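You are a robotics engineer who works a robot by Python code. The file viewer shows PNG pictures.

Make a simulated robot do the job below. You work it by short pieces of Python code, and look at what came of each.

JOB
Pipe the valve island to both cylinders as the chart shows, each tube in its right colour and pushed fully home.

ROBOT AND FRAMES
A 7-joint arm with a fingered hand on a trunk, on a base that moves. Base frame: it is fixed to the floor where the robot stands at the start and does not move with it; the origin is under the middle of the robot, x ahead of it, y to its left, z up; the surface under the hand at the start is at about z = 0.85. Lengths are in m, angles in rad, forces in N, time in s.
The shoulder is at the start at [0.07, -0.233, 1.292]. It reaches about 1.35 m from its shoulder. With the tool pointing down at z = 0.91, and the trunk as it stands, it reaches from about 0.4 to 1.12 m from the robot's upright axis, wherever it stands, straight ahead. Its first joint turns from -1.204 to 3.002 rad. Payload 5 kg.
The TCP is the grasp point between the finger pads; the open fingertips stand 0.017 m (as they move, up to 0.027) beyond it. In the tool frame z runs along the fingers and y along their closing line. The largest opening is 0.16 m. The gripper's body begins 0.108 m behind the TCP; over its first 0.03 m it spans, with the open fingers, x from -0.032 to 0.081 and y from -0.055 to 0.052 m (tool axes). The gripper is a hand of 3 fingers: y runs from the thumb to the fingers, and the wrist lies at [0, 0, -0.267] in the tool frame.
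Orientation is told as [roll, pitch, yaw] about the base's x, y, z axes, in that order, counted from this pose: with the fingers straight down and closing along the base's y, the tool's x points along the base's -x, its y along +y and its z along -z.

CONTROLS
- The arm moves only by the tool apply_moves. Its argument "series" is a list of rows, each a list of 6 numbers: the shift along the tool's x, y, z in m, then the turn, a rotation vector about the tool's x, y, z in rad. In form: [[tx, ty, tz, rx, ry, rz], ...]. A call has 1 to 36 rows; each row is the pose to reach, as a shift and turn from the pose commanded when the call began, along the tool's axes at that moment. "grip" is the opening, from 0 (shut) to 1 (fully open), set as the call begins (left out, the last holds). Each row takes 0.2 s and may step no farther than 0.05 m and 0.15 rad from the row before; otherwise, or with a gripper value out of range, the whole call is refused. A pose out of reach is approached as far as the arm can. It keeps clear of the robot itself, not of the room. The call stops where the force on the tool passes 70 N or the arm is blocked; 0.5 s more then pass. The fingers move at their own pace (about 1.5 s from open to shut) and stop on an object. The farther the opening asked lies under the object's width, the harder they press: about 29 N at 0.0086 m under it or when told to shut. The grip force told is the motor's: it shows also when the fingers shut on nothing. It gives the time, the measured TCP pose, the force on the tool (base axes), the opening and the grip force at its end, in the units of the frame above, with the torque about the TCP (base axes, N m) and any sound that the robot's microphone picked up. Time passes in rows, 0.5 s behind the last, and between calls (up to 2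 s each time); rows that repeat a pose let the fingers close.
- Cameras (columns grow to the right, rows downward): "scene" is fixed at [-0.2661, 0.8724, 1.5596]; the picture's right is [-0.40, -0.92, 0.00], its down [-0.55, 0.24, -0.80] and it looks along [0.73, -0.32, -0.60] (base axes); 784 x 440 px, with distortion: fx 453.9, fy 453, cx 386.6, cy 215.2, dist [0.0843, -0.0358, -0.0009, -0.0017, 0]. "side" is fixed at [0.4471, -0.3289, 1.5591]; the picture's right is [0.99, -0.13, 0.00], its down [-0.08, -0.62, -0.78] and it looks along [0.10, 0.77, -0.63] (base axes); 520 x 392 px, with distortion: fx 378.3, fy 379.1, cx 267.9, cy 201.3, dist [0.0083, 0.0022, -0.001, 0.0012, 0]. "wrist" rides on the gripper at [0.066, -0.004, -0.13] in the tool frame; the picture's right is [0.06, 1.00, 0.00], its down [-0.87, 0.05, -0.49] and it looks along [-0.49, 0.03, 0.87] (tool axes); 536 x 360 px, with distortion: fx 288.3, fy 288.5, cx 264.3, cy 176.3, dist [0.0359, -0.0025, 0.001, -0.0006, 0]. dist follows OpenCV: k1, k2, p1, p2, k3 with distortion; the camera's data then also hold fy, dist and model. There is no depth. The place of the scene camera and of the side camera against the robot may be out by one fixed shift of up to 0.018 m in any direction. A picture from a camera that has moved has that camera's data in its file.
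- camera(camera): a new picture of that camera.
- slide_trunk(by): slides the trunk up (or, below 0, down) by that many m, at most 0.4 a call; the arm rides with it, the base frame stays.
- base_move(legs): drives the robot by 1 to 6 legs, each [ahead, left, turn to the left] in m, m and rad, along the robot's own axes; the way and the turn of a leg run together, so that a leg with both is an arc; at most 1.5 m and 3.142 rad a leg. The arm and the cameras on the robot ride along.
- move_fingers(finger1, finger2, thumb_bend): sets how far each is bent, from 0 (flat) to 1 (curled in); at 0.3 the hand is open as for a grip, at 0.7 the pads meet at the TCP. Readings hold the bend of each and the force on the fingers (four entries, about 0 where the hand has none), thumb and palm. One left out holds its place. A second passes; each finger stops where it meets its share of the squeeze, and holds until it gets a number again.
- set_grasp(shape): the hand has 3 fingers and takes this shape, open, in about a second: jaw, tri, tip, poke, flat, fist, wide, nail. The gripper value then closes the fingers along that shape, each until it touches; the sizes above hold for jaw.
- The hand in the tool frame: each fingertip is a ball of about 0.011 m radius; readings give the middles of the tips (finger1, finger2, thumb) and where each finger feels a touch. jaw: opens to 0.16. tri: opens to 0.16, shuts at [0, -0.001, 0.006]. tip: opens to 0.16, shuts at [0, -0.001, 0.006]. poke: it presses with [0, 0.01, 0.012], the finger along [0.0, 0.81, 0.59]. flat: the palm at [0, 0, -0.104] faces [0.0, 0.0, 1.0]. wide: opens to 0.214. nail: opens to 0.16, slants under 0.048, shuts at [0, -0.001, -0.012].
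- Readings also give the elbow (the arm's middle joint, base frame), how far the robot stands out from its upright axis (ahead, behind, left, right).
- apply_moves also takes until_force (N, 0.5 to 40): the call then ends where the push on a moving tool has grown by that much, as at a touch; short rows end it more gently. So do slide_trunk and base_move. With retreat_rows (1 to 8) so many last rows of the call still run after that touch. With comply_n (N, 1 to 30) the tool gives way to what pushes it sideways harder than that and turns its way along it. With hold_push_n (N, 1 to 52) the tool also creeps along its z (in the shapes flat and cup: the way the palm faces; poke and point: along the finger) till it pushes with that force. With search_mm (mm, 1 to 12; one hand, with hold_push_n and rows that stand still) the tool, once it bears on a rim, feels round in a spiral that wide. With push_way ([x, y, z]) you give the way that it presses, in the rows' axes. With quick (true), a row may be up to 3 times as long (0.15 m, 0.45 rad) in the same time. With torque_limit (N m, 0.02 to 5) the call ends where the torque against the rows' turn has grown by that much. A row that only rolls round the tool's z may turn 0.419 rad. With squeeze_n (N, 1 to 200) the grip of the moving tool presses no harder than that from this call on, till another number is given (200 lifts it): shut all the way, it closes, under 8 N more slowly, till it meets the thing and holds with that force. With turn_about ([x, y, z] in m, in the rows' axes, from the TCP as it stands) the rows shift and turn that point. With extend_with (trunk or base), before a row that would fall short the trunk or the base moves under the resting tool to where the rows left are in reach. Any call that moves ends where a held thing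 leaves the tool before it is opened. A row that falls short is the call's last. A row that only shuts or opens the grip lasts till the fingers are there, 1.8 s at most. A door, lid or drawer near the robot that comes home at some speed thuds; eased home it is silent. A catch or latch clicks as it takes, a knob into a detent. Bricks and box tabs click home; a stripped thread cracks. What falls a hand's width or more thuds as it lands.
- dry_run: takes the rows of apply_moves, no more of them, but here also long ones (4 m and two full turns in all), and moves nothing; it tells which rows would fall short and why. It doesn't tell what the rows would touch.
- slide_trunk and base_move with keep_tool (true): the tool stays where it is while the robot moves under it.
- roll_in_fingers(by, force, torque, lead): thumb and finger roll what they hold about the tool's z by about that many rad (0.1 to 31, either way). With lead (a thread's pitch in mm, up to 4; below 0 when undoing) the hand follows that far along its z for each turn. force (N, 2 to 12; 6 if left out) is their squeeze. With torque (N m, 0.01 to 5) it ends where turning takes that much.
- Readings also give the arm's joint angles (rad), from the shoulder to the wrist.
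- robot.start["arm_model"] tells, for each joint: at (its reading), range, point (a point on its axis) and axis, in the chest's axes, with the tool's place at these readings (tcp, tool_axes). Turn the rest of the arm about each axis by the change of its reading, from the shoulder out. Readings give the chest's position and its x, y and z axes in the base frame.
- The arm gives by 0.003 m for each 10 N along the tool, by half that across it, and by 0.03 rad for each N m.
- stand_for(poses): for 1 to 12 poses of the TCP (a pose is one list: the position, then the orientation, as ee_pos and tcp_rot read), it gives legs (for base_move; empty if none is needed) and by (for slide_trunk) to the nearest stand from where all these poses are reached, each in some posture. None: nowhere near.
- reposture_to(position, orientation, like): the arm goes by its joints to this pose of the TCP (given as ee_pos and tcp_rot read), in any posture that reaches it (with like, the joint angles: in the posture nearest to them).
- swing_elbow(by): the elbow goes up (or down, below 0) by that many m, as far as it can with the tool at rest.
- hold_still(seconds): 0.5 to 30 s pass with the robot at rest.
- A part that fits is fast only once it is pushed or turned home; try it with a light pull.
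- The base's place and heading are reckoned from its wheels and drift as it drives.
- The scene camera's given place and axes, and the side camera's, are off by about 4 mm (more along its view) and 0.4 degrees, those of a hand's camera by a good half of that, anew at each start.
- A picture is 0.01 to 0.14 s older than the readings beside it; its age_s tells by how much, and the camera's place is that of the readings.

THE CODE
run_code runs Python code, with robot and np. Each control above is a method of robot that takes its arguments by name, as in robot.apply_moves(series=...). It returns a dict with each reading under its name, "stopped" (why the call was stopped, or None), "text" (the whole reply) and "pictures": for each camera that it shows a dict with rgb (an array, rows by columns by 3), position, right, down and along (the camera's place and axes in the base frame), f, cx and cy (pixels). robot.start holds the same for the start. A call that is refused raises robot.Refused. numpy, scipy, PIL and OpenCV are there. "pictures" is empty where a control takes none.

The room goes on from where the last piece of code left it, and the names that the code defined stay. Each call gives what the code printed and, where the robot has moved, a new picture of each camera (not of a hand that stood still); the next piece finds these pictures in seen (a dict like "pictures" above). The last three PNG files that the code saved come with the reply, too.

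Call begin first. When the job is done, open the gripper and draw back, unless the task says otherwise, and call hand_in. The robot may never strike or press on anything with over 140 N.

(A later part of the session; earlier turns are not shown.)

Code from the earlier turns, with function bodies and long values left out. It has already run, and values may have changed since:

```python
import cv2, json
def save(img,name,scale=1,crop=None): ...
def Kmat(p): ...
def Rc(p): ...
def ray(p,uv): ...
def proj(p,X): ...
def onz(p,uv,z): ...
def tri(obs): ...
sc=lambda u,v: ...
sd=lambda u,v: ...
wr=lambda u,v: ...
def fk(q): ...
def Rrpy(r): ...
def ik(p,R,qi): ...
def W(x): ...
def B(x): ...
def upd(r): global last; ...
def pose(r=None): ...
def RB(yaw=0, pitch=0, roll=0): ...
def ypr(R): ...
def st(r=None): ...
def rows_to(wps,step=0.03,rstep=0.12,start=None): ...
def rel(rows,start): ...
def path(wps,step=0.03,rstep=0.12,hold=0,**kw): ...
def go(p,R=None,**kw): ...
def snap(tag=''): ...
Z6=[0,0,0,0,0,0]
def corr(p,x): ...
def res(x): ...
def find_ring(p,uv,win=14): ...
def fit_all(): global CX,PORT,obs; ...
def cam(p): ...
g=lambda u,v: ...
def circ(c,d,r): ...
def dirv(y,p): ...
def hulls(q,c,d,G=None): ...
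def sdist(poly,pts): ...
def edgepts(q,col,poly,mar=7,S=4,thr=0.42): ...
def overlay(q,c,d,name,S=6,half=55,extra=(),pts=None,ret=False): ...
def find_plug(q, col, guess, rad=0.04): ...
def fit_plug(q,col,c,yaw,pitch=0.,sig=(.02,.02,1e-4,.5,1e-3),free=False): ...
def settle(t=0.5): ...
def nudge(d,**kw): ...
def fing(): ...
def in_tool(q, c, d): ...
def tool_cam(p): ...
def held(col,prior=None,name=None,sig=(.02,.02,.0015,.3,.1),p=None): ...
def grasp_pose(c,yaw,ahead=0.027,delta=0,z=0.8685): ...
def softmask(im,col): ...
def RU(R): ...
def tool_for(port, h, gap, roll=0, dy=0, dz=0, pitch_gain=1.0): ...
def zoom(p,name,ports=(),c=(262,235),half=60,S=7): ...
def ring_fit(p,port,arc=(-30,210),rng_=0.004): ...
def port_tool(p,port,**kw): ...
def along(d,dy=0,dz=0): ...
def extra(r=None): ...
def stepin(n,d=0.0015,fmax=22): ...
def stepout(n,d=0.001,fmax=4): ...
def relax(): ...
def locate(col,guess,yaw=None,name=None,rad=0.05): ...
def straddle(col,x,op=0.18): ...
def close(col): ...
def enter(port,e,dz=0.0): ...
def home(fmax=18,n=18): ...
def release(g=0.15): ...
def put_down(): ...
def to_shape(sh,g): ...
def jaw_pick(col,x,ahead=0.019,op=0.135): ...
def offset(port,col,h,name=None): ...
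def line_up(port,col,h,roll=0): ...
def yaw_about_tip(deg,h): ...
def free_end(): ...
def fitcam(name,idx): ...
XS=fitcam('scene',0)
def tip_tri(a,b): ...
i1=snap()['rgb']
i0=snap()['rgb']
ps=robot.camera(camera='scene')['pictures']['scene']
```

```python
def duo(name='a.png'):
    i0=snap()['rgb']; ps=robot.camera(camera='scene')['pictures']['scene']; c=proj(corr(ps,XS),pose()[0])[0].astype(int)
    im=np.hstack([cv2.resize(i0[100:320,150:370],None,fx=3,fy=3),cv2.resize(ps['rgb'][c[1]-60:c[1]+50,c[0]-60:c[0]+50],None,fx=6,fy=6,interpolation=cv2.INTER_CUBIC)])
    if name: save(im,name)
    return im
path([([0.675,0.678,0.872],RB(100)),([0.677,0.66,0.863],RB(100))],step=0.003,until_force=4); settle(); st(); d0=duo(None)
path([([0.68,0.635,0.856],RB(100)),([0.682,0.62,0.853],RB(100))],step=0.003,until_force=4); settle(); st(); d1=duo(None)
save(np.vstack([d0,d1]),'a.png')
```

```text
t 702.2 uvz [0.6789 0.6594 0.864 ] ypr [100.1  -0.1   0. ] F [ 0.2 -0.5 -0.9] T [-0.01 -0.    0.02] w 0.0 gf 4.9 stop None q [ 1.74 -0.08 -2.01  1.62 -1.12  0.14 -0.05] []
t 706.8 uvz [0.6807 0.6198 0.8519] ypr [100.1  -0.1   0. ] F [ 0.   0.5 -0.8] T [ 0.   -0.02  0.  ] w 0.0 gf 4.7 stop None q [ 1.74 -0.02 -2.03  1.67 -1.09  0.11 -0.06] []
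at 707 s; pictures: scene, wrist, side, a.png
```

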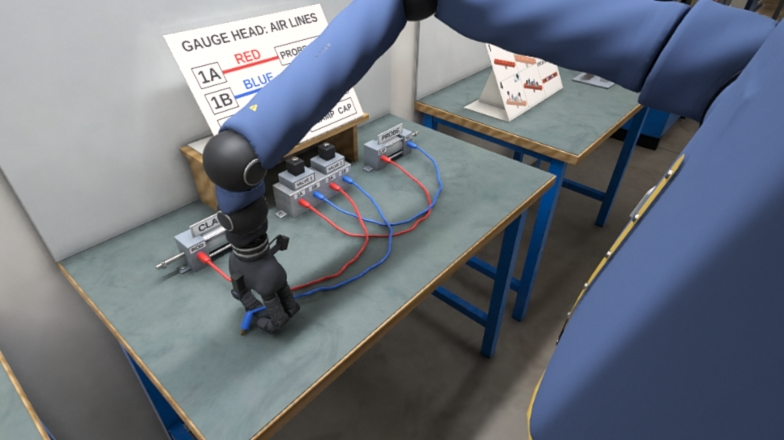

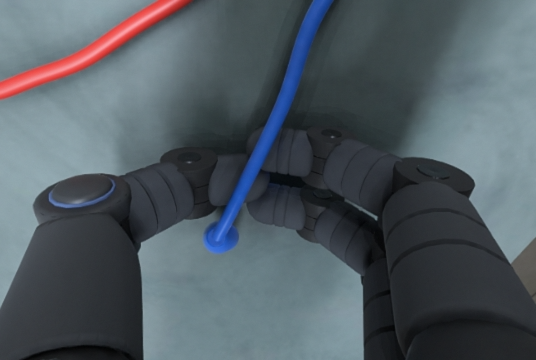

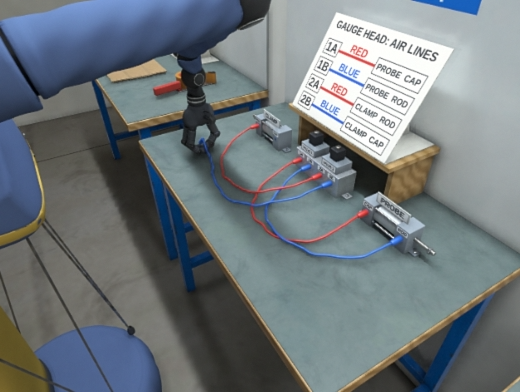

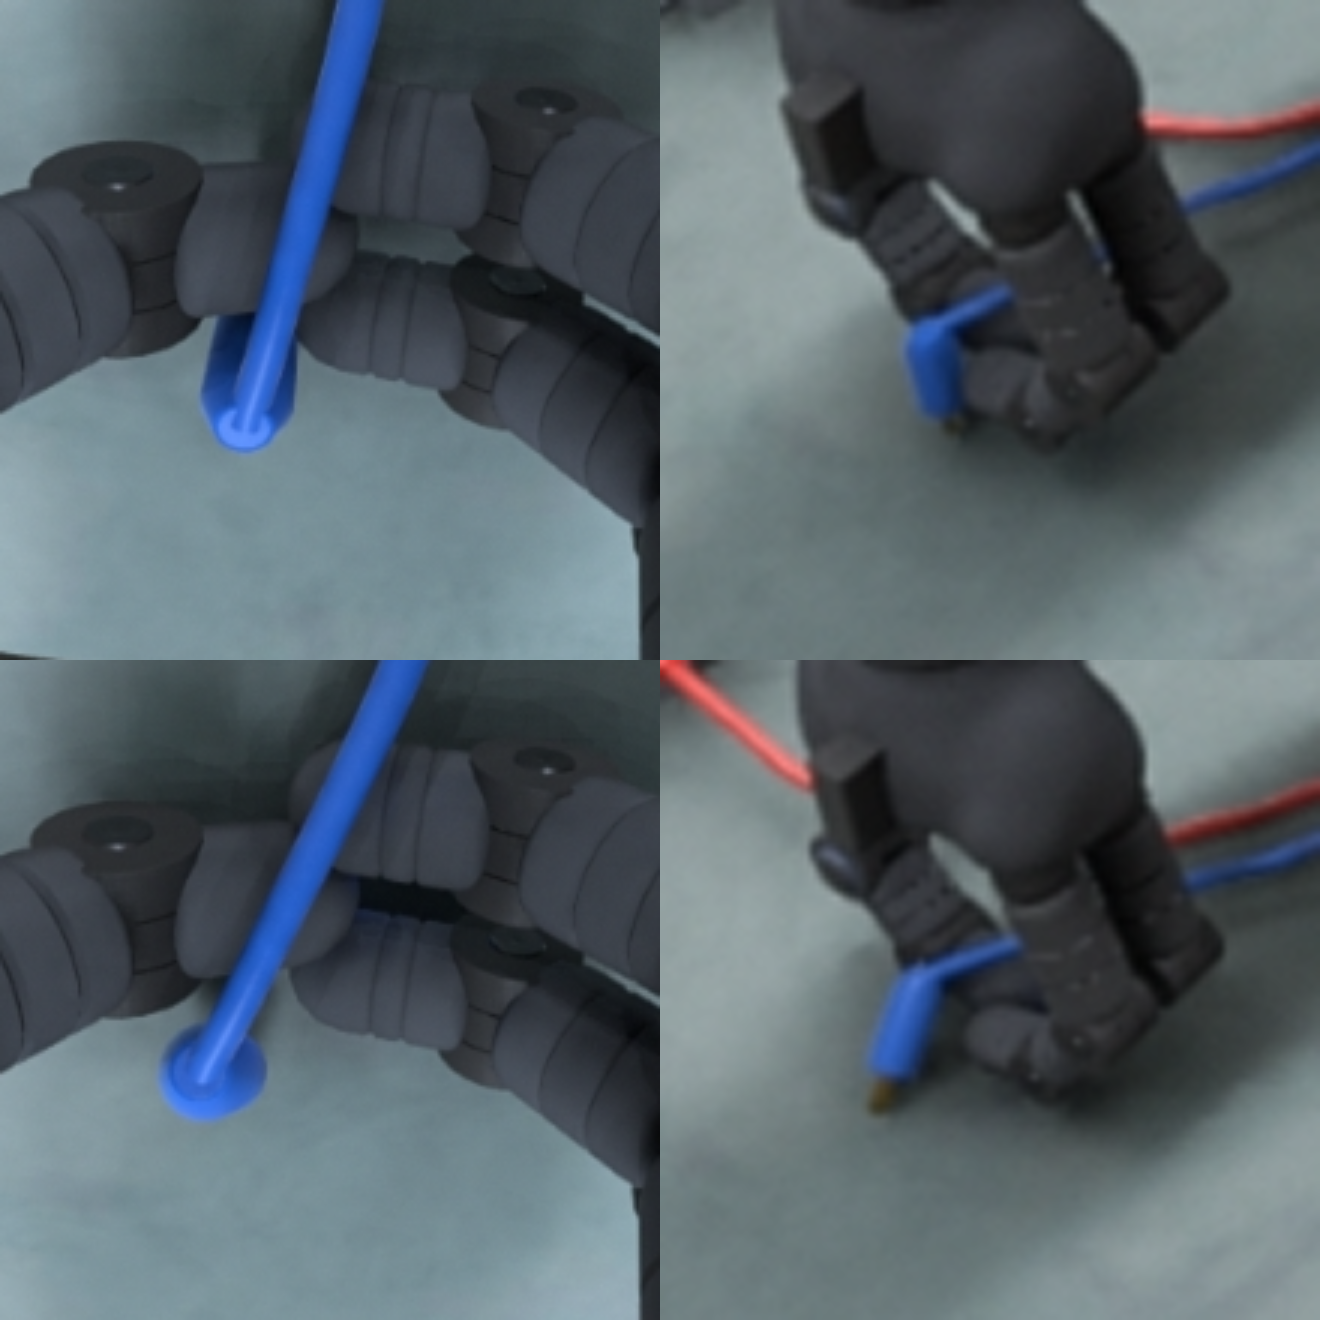

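```python
nudge([0,0.02,0.0],step=0.004,until_force=4); d0=duo(None)
upd(robot.apply_moves(series=[Z6]*4,grip=0.3)); settle(2); st(); d1=duo(None); save(np.vstack([d0,d1]),'a.png')
```

```text
t 712.0 uvz [0.6808 0.6384 0.8525] ypr [100.1  -0.1   0. ] F [-0.2 -0.9  0.2] T [-0.   -0.03  0.01] w 0.0487 gf 0.0 stop None q [ 1.73 -0.06 -2.03  1.64 -1.1   0.12 -0.06] []
at 712 s; pictures: scene, wrist, side, a.png
```

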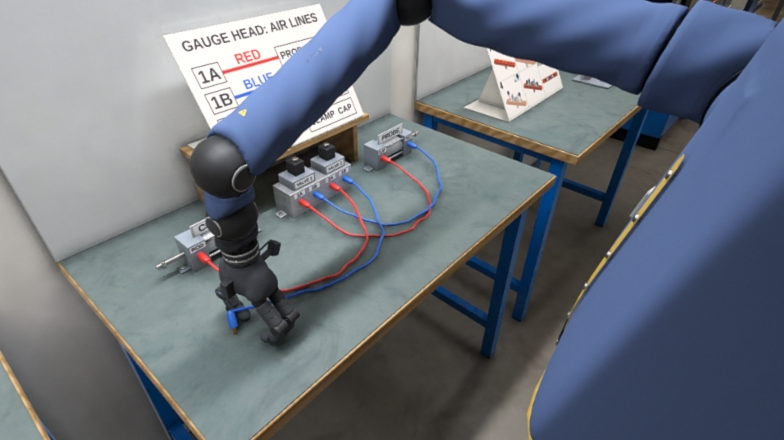

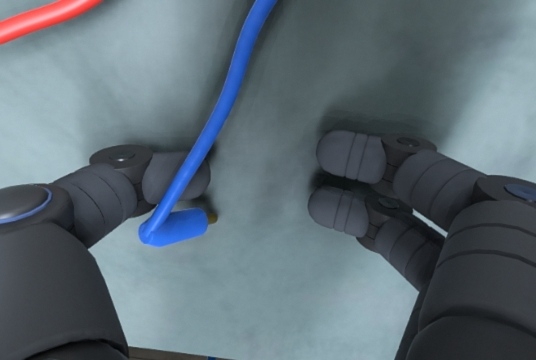

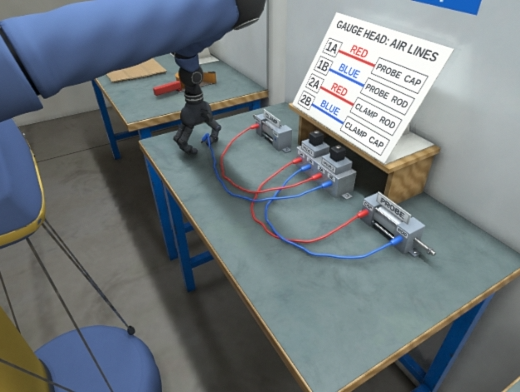

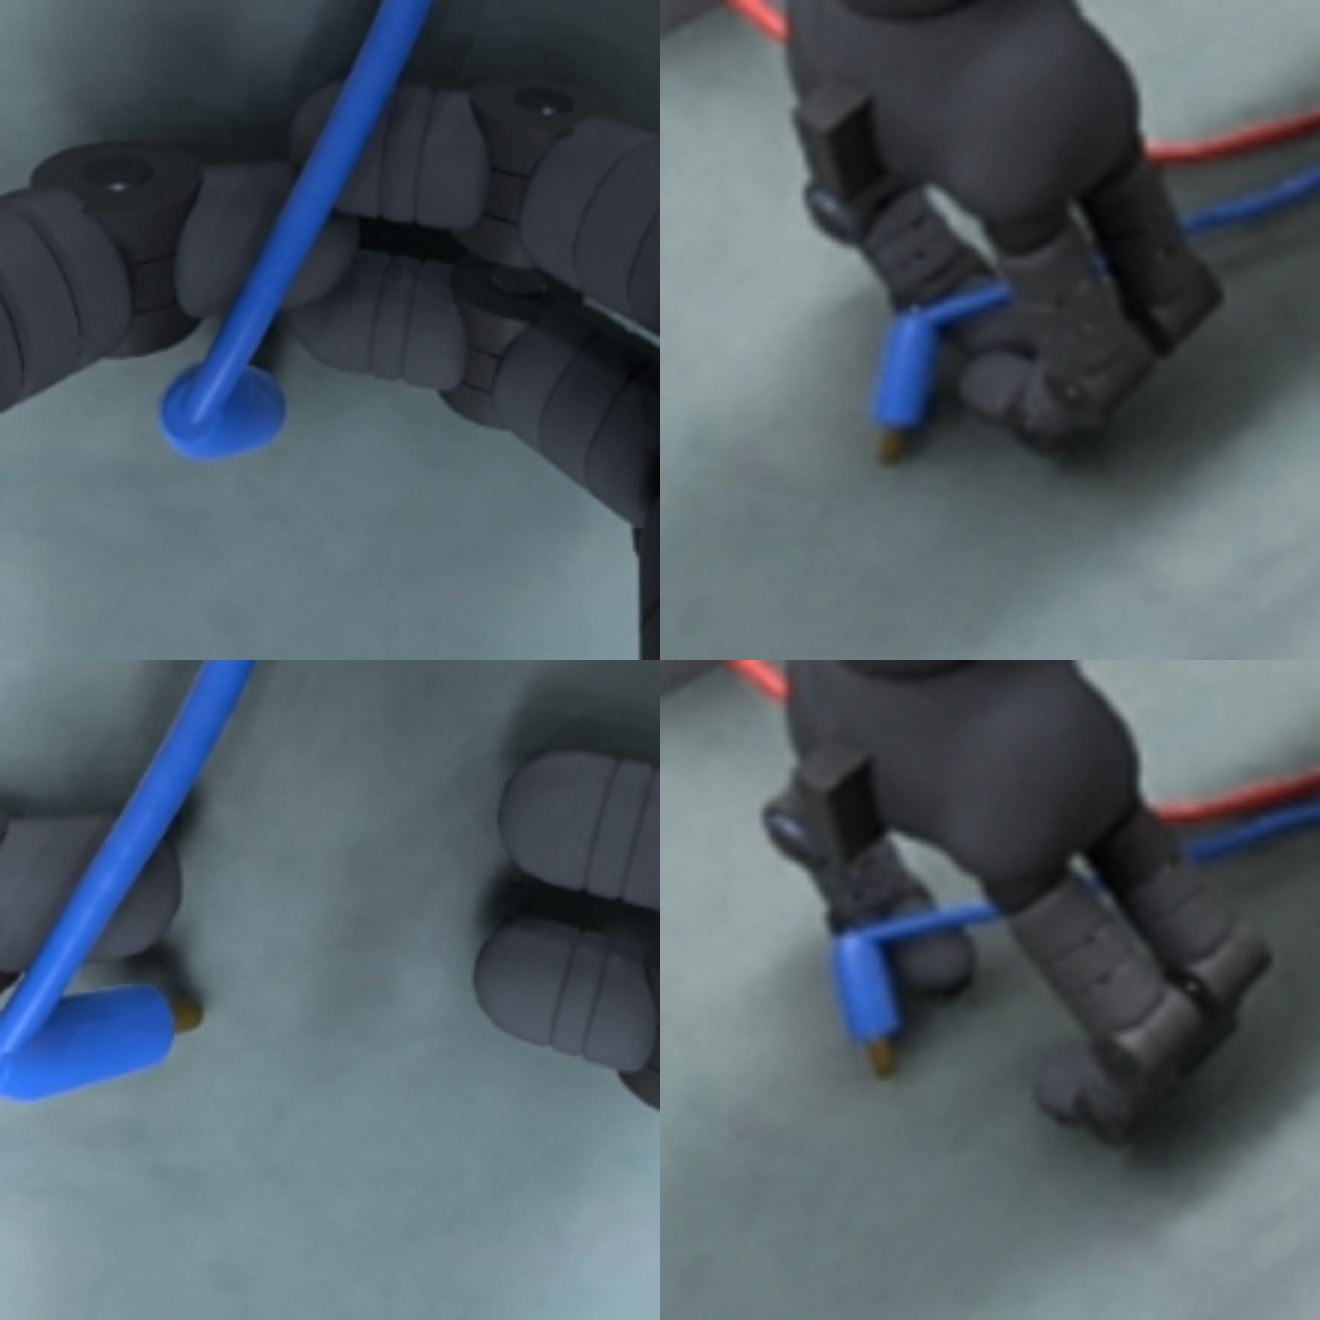

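```python
nudge([-0.02,0.0,0.021],step=0.005,until_force=4); st()
upd(robot.move_fingers(finger1=0.58,finger2=0.58,thumb_bend=0.55)); settle(1); st(); fing(); duo();
```

```text
t 713.6 uvz [0.6609 0.6411 0.8751] ypr [100.1  -0.1   0. ] F [-0.6  0.1  0. ] T [-0.    0.01  0.01] w 0.0487 gf 0.1 stop None q [ 1.75 -0.05 -2.    1.69 -1.12  0.12 -0.02] []
t 716.4 uvz [0.661  0.6412 0.8749] ypr [100.1  -0.1   0. ] F [-0.7 -0.6  0.4] T [ 0.   -0.02  0.  ] w 0.0374 gf 0.1 stop None q [ 1.75 -0.05 -2.    1.69 -1.12  0.12 -0.02] []
 bend [0.67, 0.67, 0.55] ff [0.0, 0.1, 0.1, 0.1, 0.0, 0.0] tips [[0.015, 0.0229, -0.0053], [-0.015, 0.0234, -0.0058], [0.0001, -0.0265, -0.0093]] touch None
at 717 s; pictures: scene, wrist, side, a.png
```

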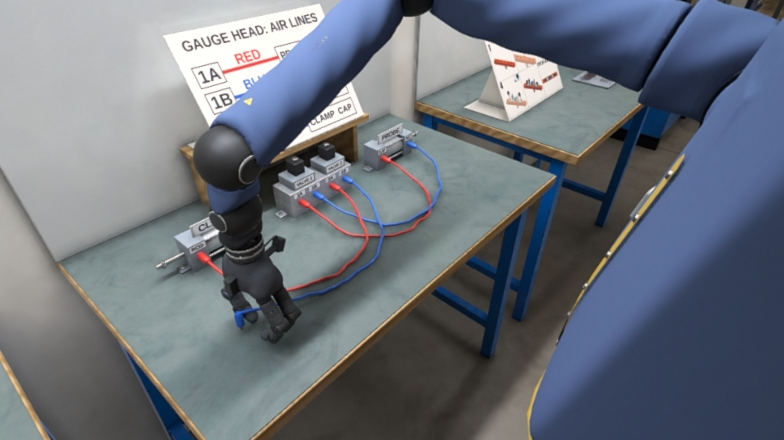

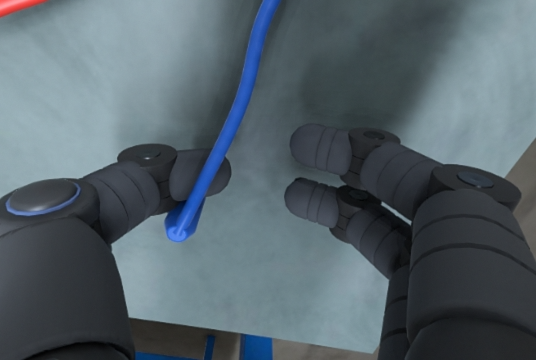

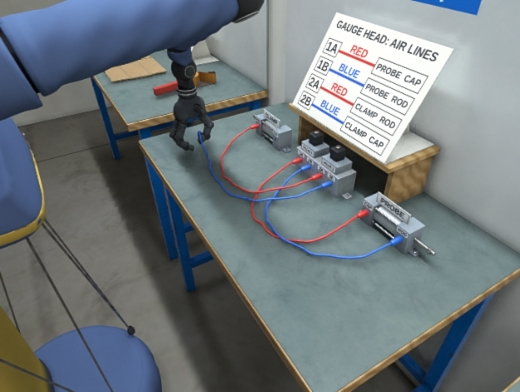

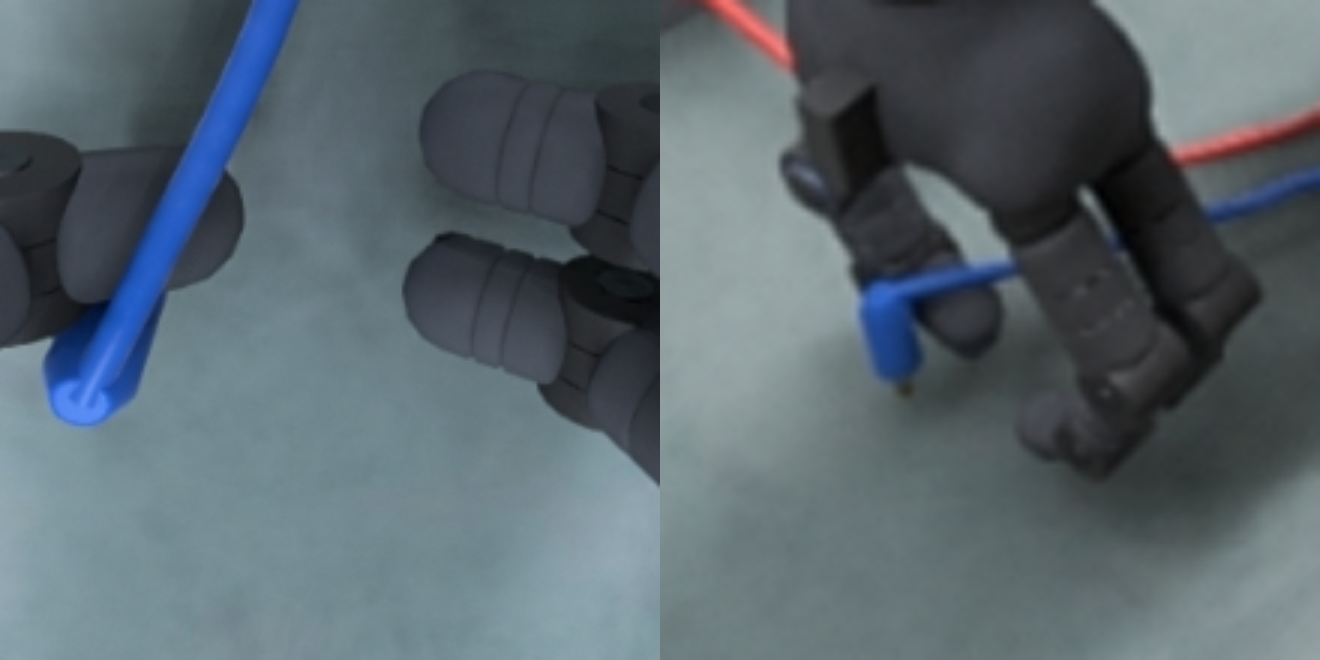

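```python
nudge([-0.01,0.01,-0.003],step=0.005,until_force=4)
upd(robot.move_fingers(finger1=0.55,finger2=0.55,thumb_bend=0.45)); settle(0.5); st(); fing(); d0=duo(None)
nudge([0.005,-0.02,-0.002],step=0.004,until_force=3); settle(0.5); st(); d1=duo(None); save(np.vstack([d0,d1]),'a.png')
```

```text
t 719.7 uvz [0.6496 0.6493 0.8707] ypr [100.1  -0.1   0. ] F [ 0.5  1.1 -0.1] T [-0.05  0.01  0.01] w 0.0707 gf 0.1 stop None q [ 1.74 -0.06 -1.99  1.7  -1.13  0.11  0.  ] []
 bend [0.58, 0.58, 0.46] ff [0.1, 0.1, 0.0, 0.0, 0.1, 0.0] tips [[0.0147, 0.0346, 0.0032], [-0.0155, 0.0361, 0.0036], [0.0002, -0.0488, 0.0004]] touch None
t 722.0 uvz [0.6543 0.6301 0.8677] ypr [100.1  -0.1   0. ] F [-0.8  0.4 -0.9] T [0.01 0.02 0.02] w 0.0849 gf 0.1 stop None q [ 1.75 -0.04 -2.01  1.72 -1.11  0.11 -0.01] []
at 722 s; pictures: scene, wrist, side, a.png
```

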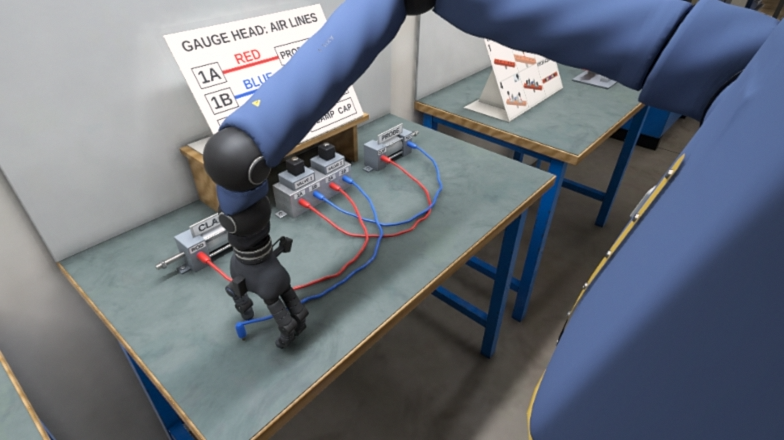

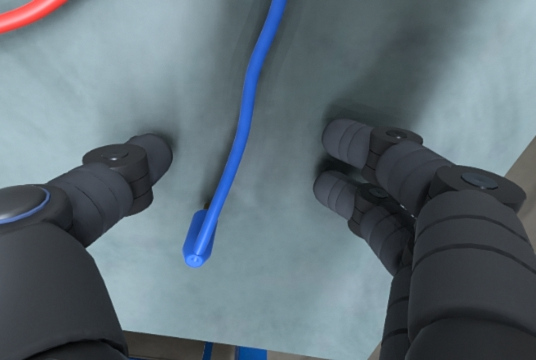

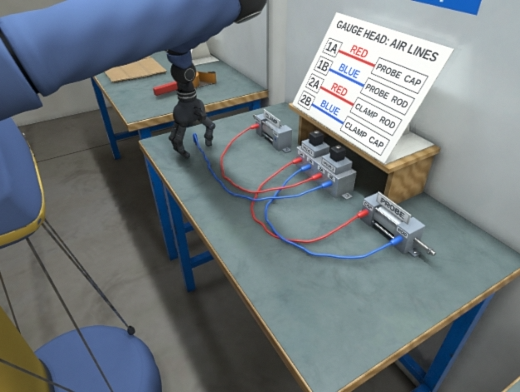

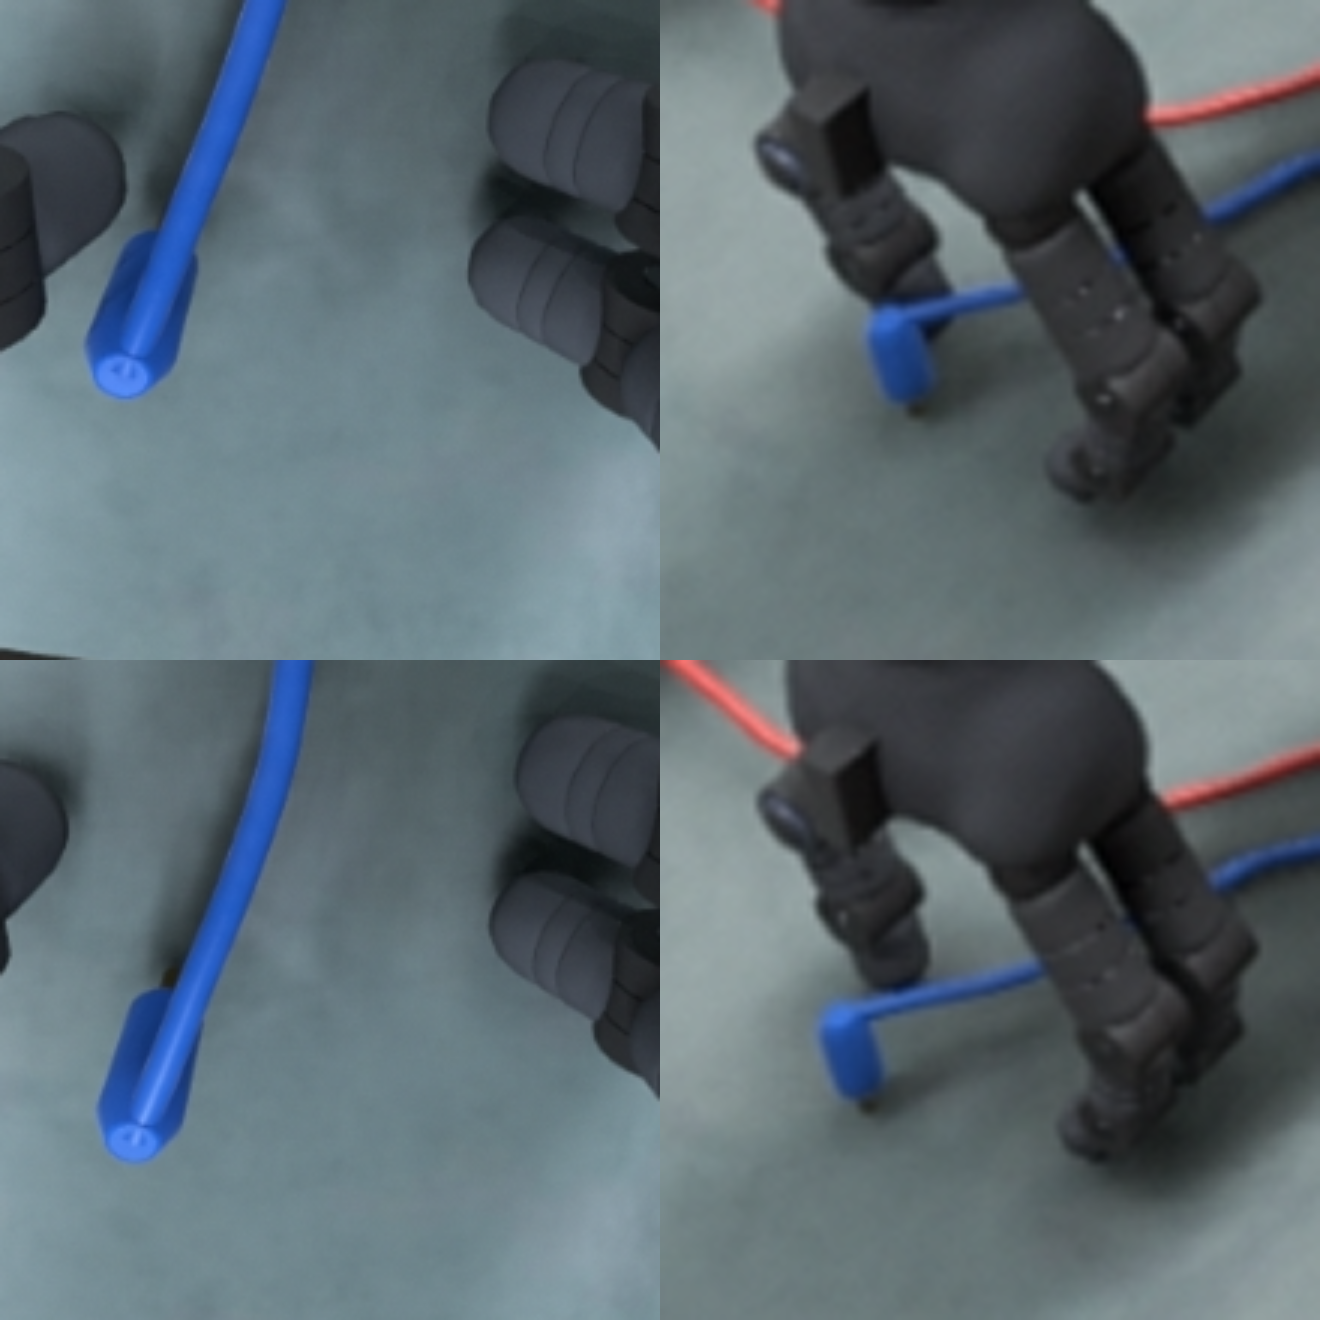

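```python
pw=snap(); qw=cam(pw); ps=robot.camera(camera='scene')['pictures']['scene']; qs=corr(ps,XS); c=proj(qs,pose()[0])[0].astype(int)
fs=lambda u,v:((u-660+.5)/6-.5+c[0]-60,(v-660+.5)/6-.5+c[1]-60); fw=lambda u,v:((u+.5)/3-.5+150,(v-660+.5)/3-.5+100)
for n,a_,b_ in [('rear',(838,1010),(135,1142)),('tip',(868,1108),(174,975))]:
    X,r=tri([(qs,fs(*a_)),(qw,fw(*b_))]); print(n,B(X),r)
Wc=np.array([fw(*k) for k in [(135,1142),(160,1070),(200,980),(240,890),(270,800),(287,720),(293,660)]]+[(262,52),(278,5)]); t=np.linspace(0,len(Wc)-1,300); Wd=np.c_[np.interp(t,range(len(Wc)),Wc[:,0]),np.interp(t,range(len(Wc)),Wc[:,1])]
for k in [(880,1005),(930,995),(980,985),(1030,972),(1120,928),(1230,872)]:
    o,d=ray(qs,fs(*k)); L=np.linspace(0.7,1.2,1000); X=o+L[:,None]*d; X=X[(X[:,2]>0.85)&(X[:,2]<0.91)]; dd=np.linalg.norm(proj(qw,X)[:,None]-Wd[None],axis=2).min(1); i=dd.argmin(); print(k,B(X[i]),round(dd[i],1))
```

```text
rear [0.677  0.6759 0.8978] [array([-0.,  0.]), array([-0.,  0.])]
tip [0.678  0.6754 0.8508] [array([-0.5, -0.1]), array([ 1.3, -0.7])]
(880, 1005) [0.675  0.664  0.8909] 0.3
(930, 995) [0.672  0.6494 0.885 ] 0.3
(980, 985) [0.6689 0.6344 0.8788] 0.4
(1030, 972) [0.6671 0.618  0.8719] 0.2
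(1120, 928) [0.6667 0.584  0.8642] 0.3
(1230, 872) [0.6539 0.5477 0.8707] 52.3
at 722 s; pictures: none, as the robot has not moved
```

```python
upd(robot.move_fingers(finger1=0.55,finger2=0.55,thumb_bend=0.5))
nudge([0,0,0.07],step=0.01); to_shape('jaw',0.2); st(); fing()
R=RB(80,20); Xt=np.array([0.669,0.633,0.8785]); p=Xt-RU(R)@[0,0,-0.006]
go(p+[0,-0.005,0.04],R,step=0.01); settle(); d0=duo(None)
go(p,R,step=0.005,until_force=3); settle(); st(); fing(); d1=duo(None); save(np.vstack([d0,d1]),'a.png')
```

```text
t 730.0 uvz [0.6557 0.6313 0.9399] ypr [100.1  -0.1   0. ] F [0.3 0.1 0.3] T [0.02 0.01 0.  ] w 0.0322 gf 0.0 stop None q [ 1.83 -0.01 -1.94  1.75 -1.16  0.18  0.01] []
 bend [0.62, 0.62, 0.62] ff [0.1, 0.0, 0.0, 0.0, 0.0, 0.0] tips [[0.0152, 0.0263, 0.0059], [-0.0151, 0.0253, 0.006], [0.0, -0.0276, 0.0051]] touch None
t 734.7 uvz [0.6695 0.63   0.8839] ypr [80.2 20.  -0.2] F [-0.1  0.6  0.1] T [-0.02 -0.   -0.02] w 0.0322 gf 0.0 stop None q [ 1.66  0.21 -1.91  1.88 -0.91 -0.11  0.22] []
 bend [0.62, 0.62, 0.62] ff [0.1, 0.0, 0.1, 0.0, 0.0, 0.0] tips [[0.0152, 0.0263, 0.0059], [-0.0151, 0.0253, 0.006], [0.0, -0.0276, 0.0051]] touch None
at 735 s; pictures: scene, wrist, side, a.png
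```

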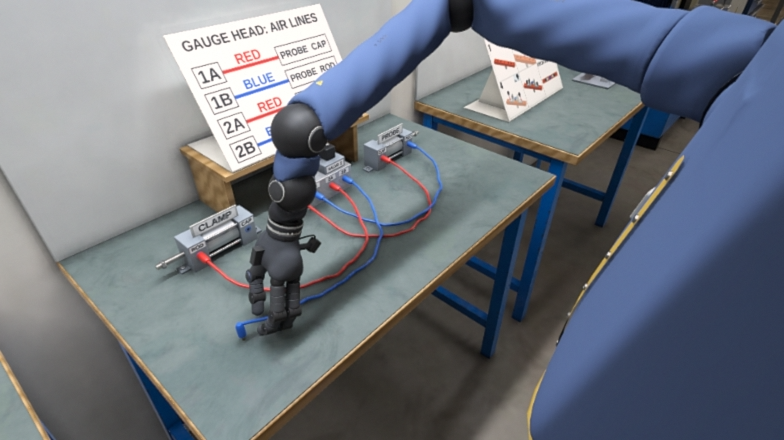

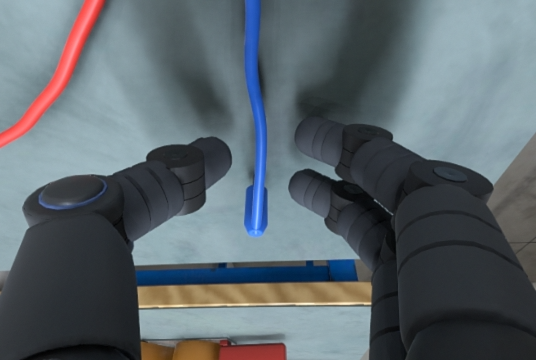

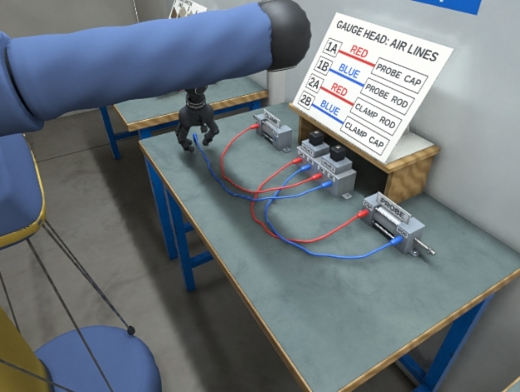

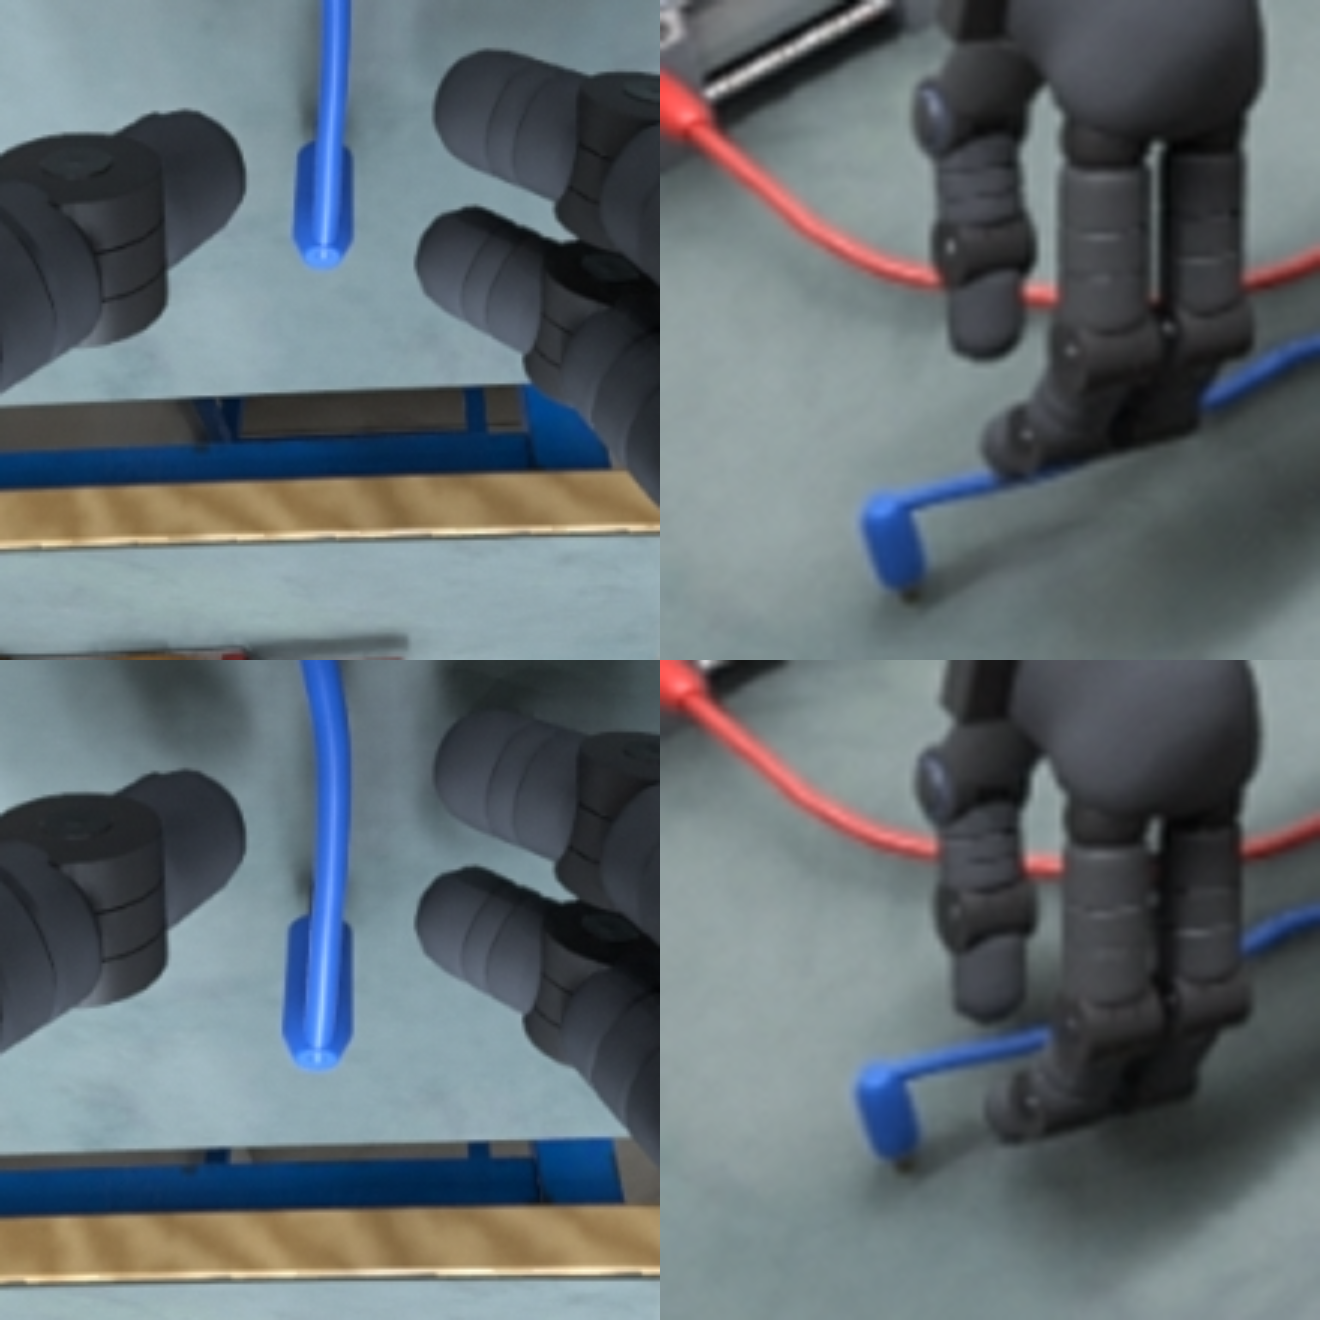

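```python
upd(robot.apply_moves(series=[Z6]*8,grip=0.0,squeeze_n=3)); settle(); st(); fing(); d0=duo(None)
nudge([0,0,0.012],step=0.004); nudge([0.004,0.03,0],step=0.005,until_force=4); settle(); st(); fing(); d1=duo(None); save(np.vstack([d0,d1]),'a.png')
```

```text
t 738.0 uvz [0.6695 0.63   0.8839] ypr [80.2 20.  -0.2] F [ 0.2 -0.2  0. ] T [0.02 0.01 0.02] w 0.0 gf 3.3 stop None q [ 1.66  0.22 -1.91  1.88 -0.91 -0.11  0.22] []
 bend [0.7, 0.7, 0.7] ff [0.0, 0.0, 0.1, 0.0, 0.0, 0.0] tips [[0.0147, 0.0096, 0.0068], [-0.0142, 0.009, 0.0069], [-0.0002, -0.0142, 0.0059]] touch None
t 742.0 uvz [0.6736 0.6592 0.8952] ypr [80.2 19.9 -0.2] F [ 0.1  1.2 -0.6] T [-0.03 -0.01 -0.03] w 0.0 gf 2.7 stop None q [ 1.66  0.17 -1.88  1.83 -0.93 -0.09  0.24] []
 bend [0.7, 0.7, 0.7] ff [0.0, 0.0, 0.0, 0.1, 0.0, 0.0] tips [[0.0147, 0.0096, 0.0068], [-0.015, 0.009, 0.008], [-0.0002, -0.0142, 0.0059]] touch None
at 742 s; pictures: scene, wrist, side, a.png
```

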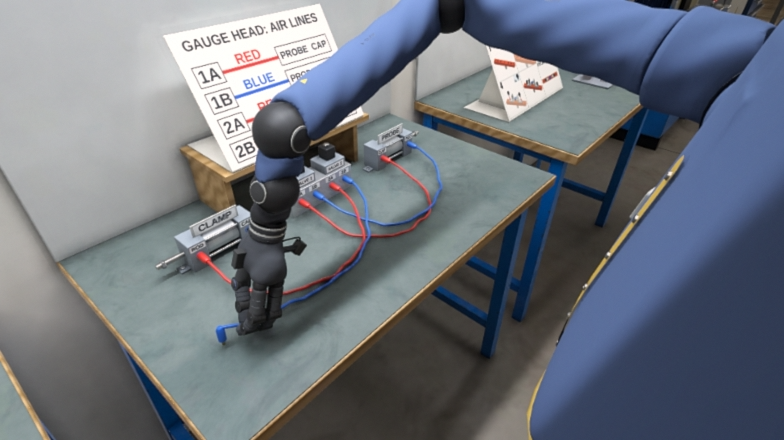

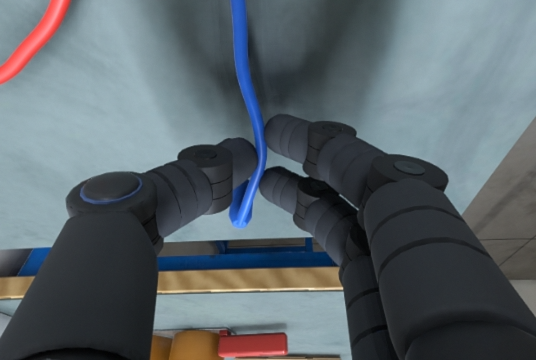

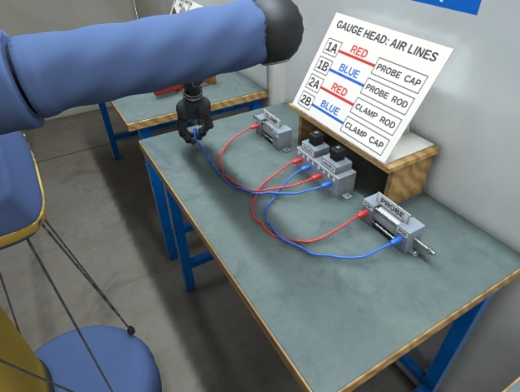

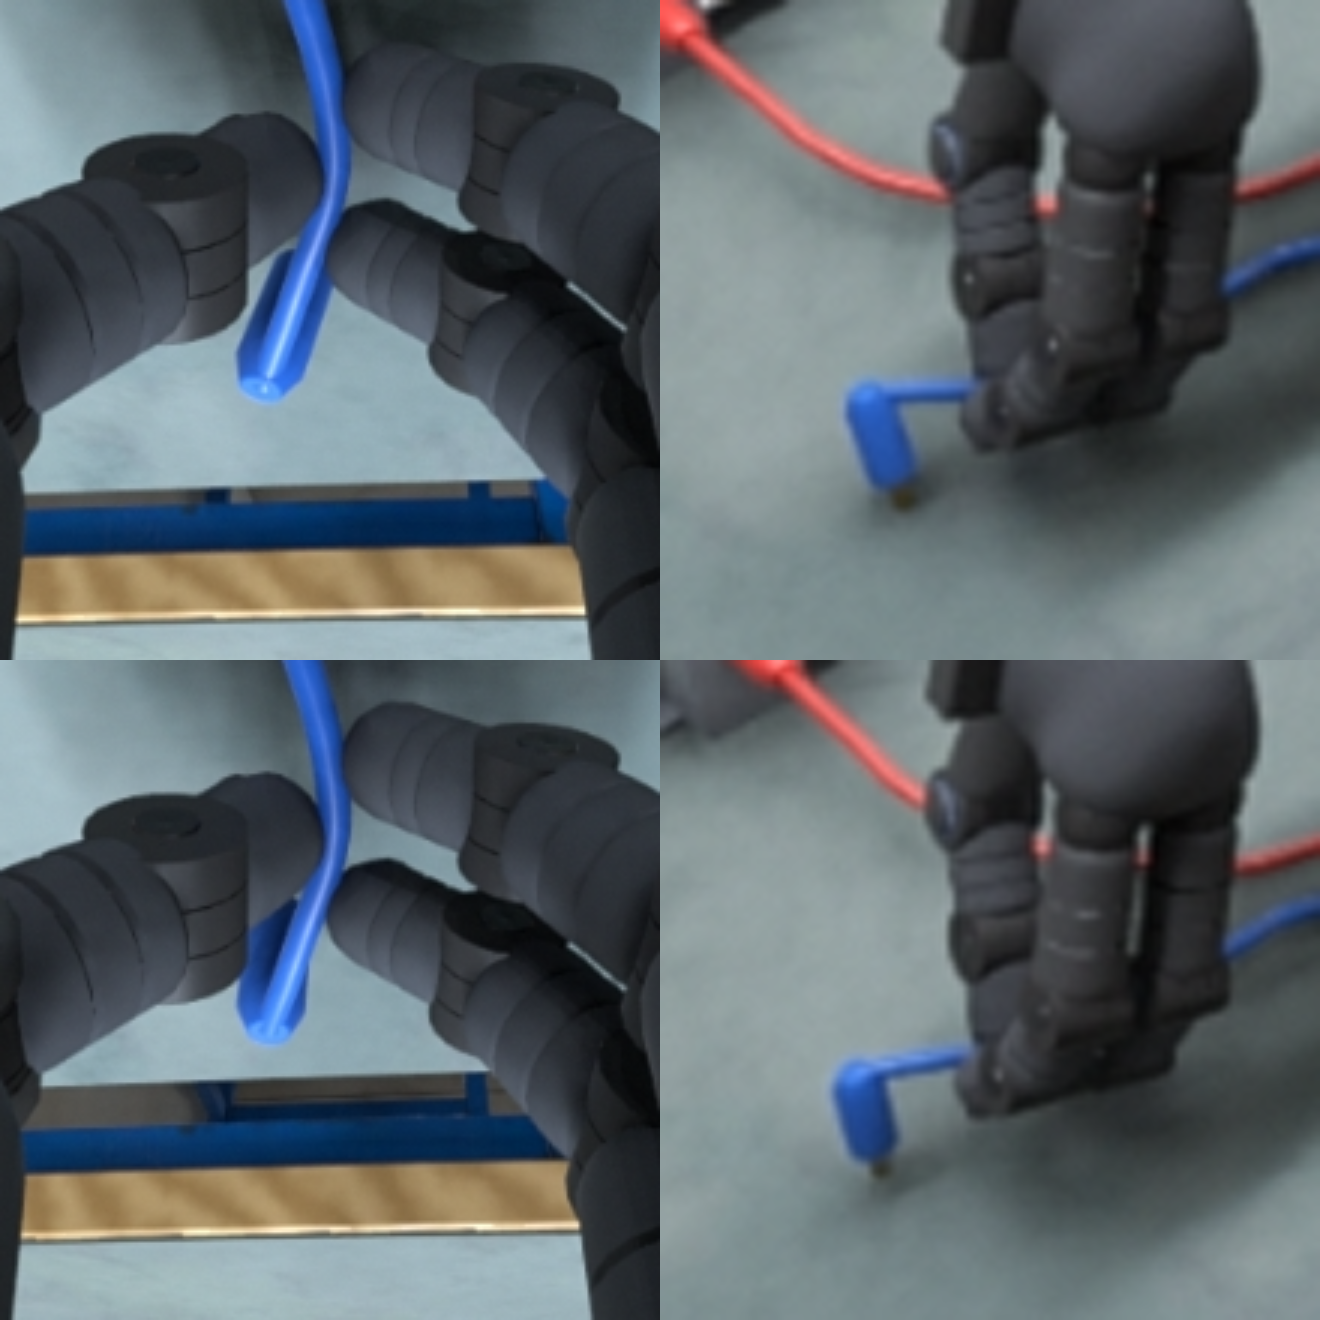

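```python
f_=dirv(np.radians(72),0); p0=B(pose()[0])
path([(p0+[0,0,-0.009],RB(82,20)),(p0-f_*0.012+[0,0,-0.012],RB(84,19)),(p0-f_*0.025+[0,0,-0.016],RB(86,15))],step=0.003,until_force=3.5); settle(); st(); d0=duo(None)
path([(p0-f_*0.038+[0,0,-0.021],RB(88,8)),(p0-f_*0.046+[0,0,-0.025],RB(90,0))],step=0.003,rstep=0.03,until_force=3.5); settle(); st(); fing(); d1=duo(None); save(np.vstack([d0,d1]),'a.png')
```

```text
t 745.9 uvz [0.6653 0.6377 0.8786] ypr [86.  15.3 -0. ] F [-0.5  0.8 -1. ] T [ 0.01  0.   -0.02] w 0.0 gf 2.7 stop None q [ 1.68  0.15 -1.92  1.82 -0.96 -0.02  0.15] []
t 749.2 uvz [0.6588 0.6134 0.8708] ypr [89.9 -0.2  0.2] F [-0.  -0.1 -0.2] T [-0.02  0.01 -0.03] w 0.0 gf 3.3 stop None q [ 1.74  0.   -1.99  1.73 -1.14  0.1   0.15] []
 bend [0.7, 0.7, 0.7] ff [0.0, 0.0, 0.0, 0.0, 0.1, 0.0] tips [[0.0147, 0.0096, 0.0068], [-0.015, 0.009, 0.008], [-0.0002, -0.0142, 0.0059]] touch None
at 749 s; pictures: scene, wrist, side, a.png
```

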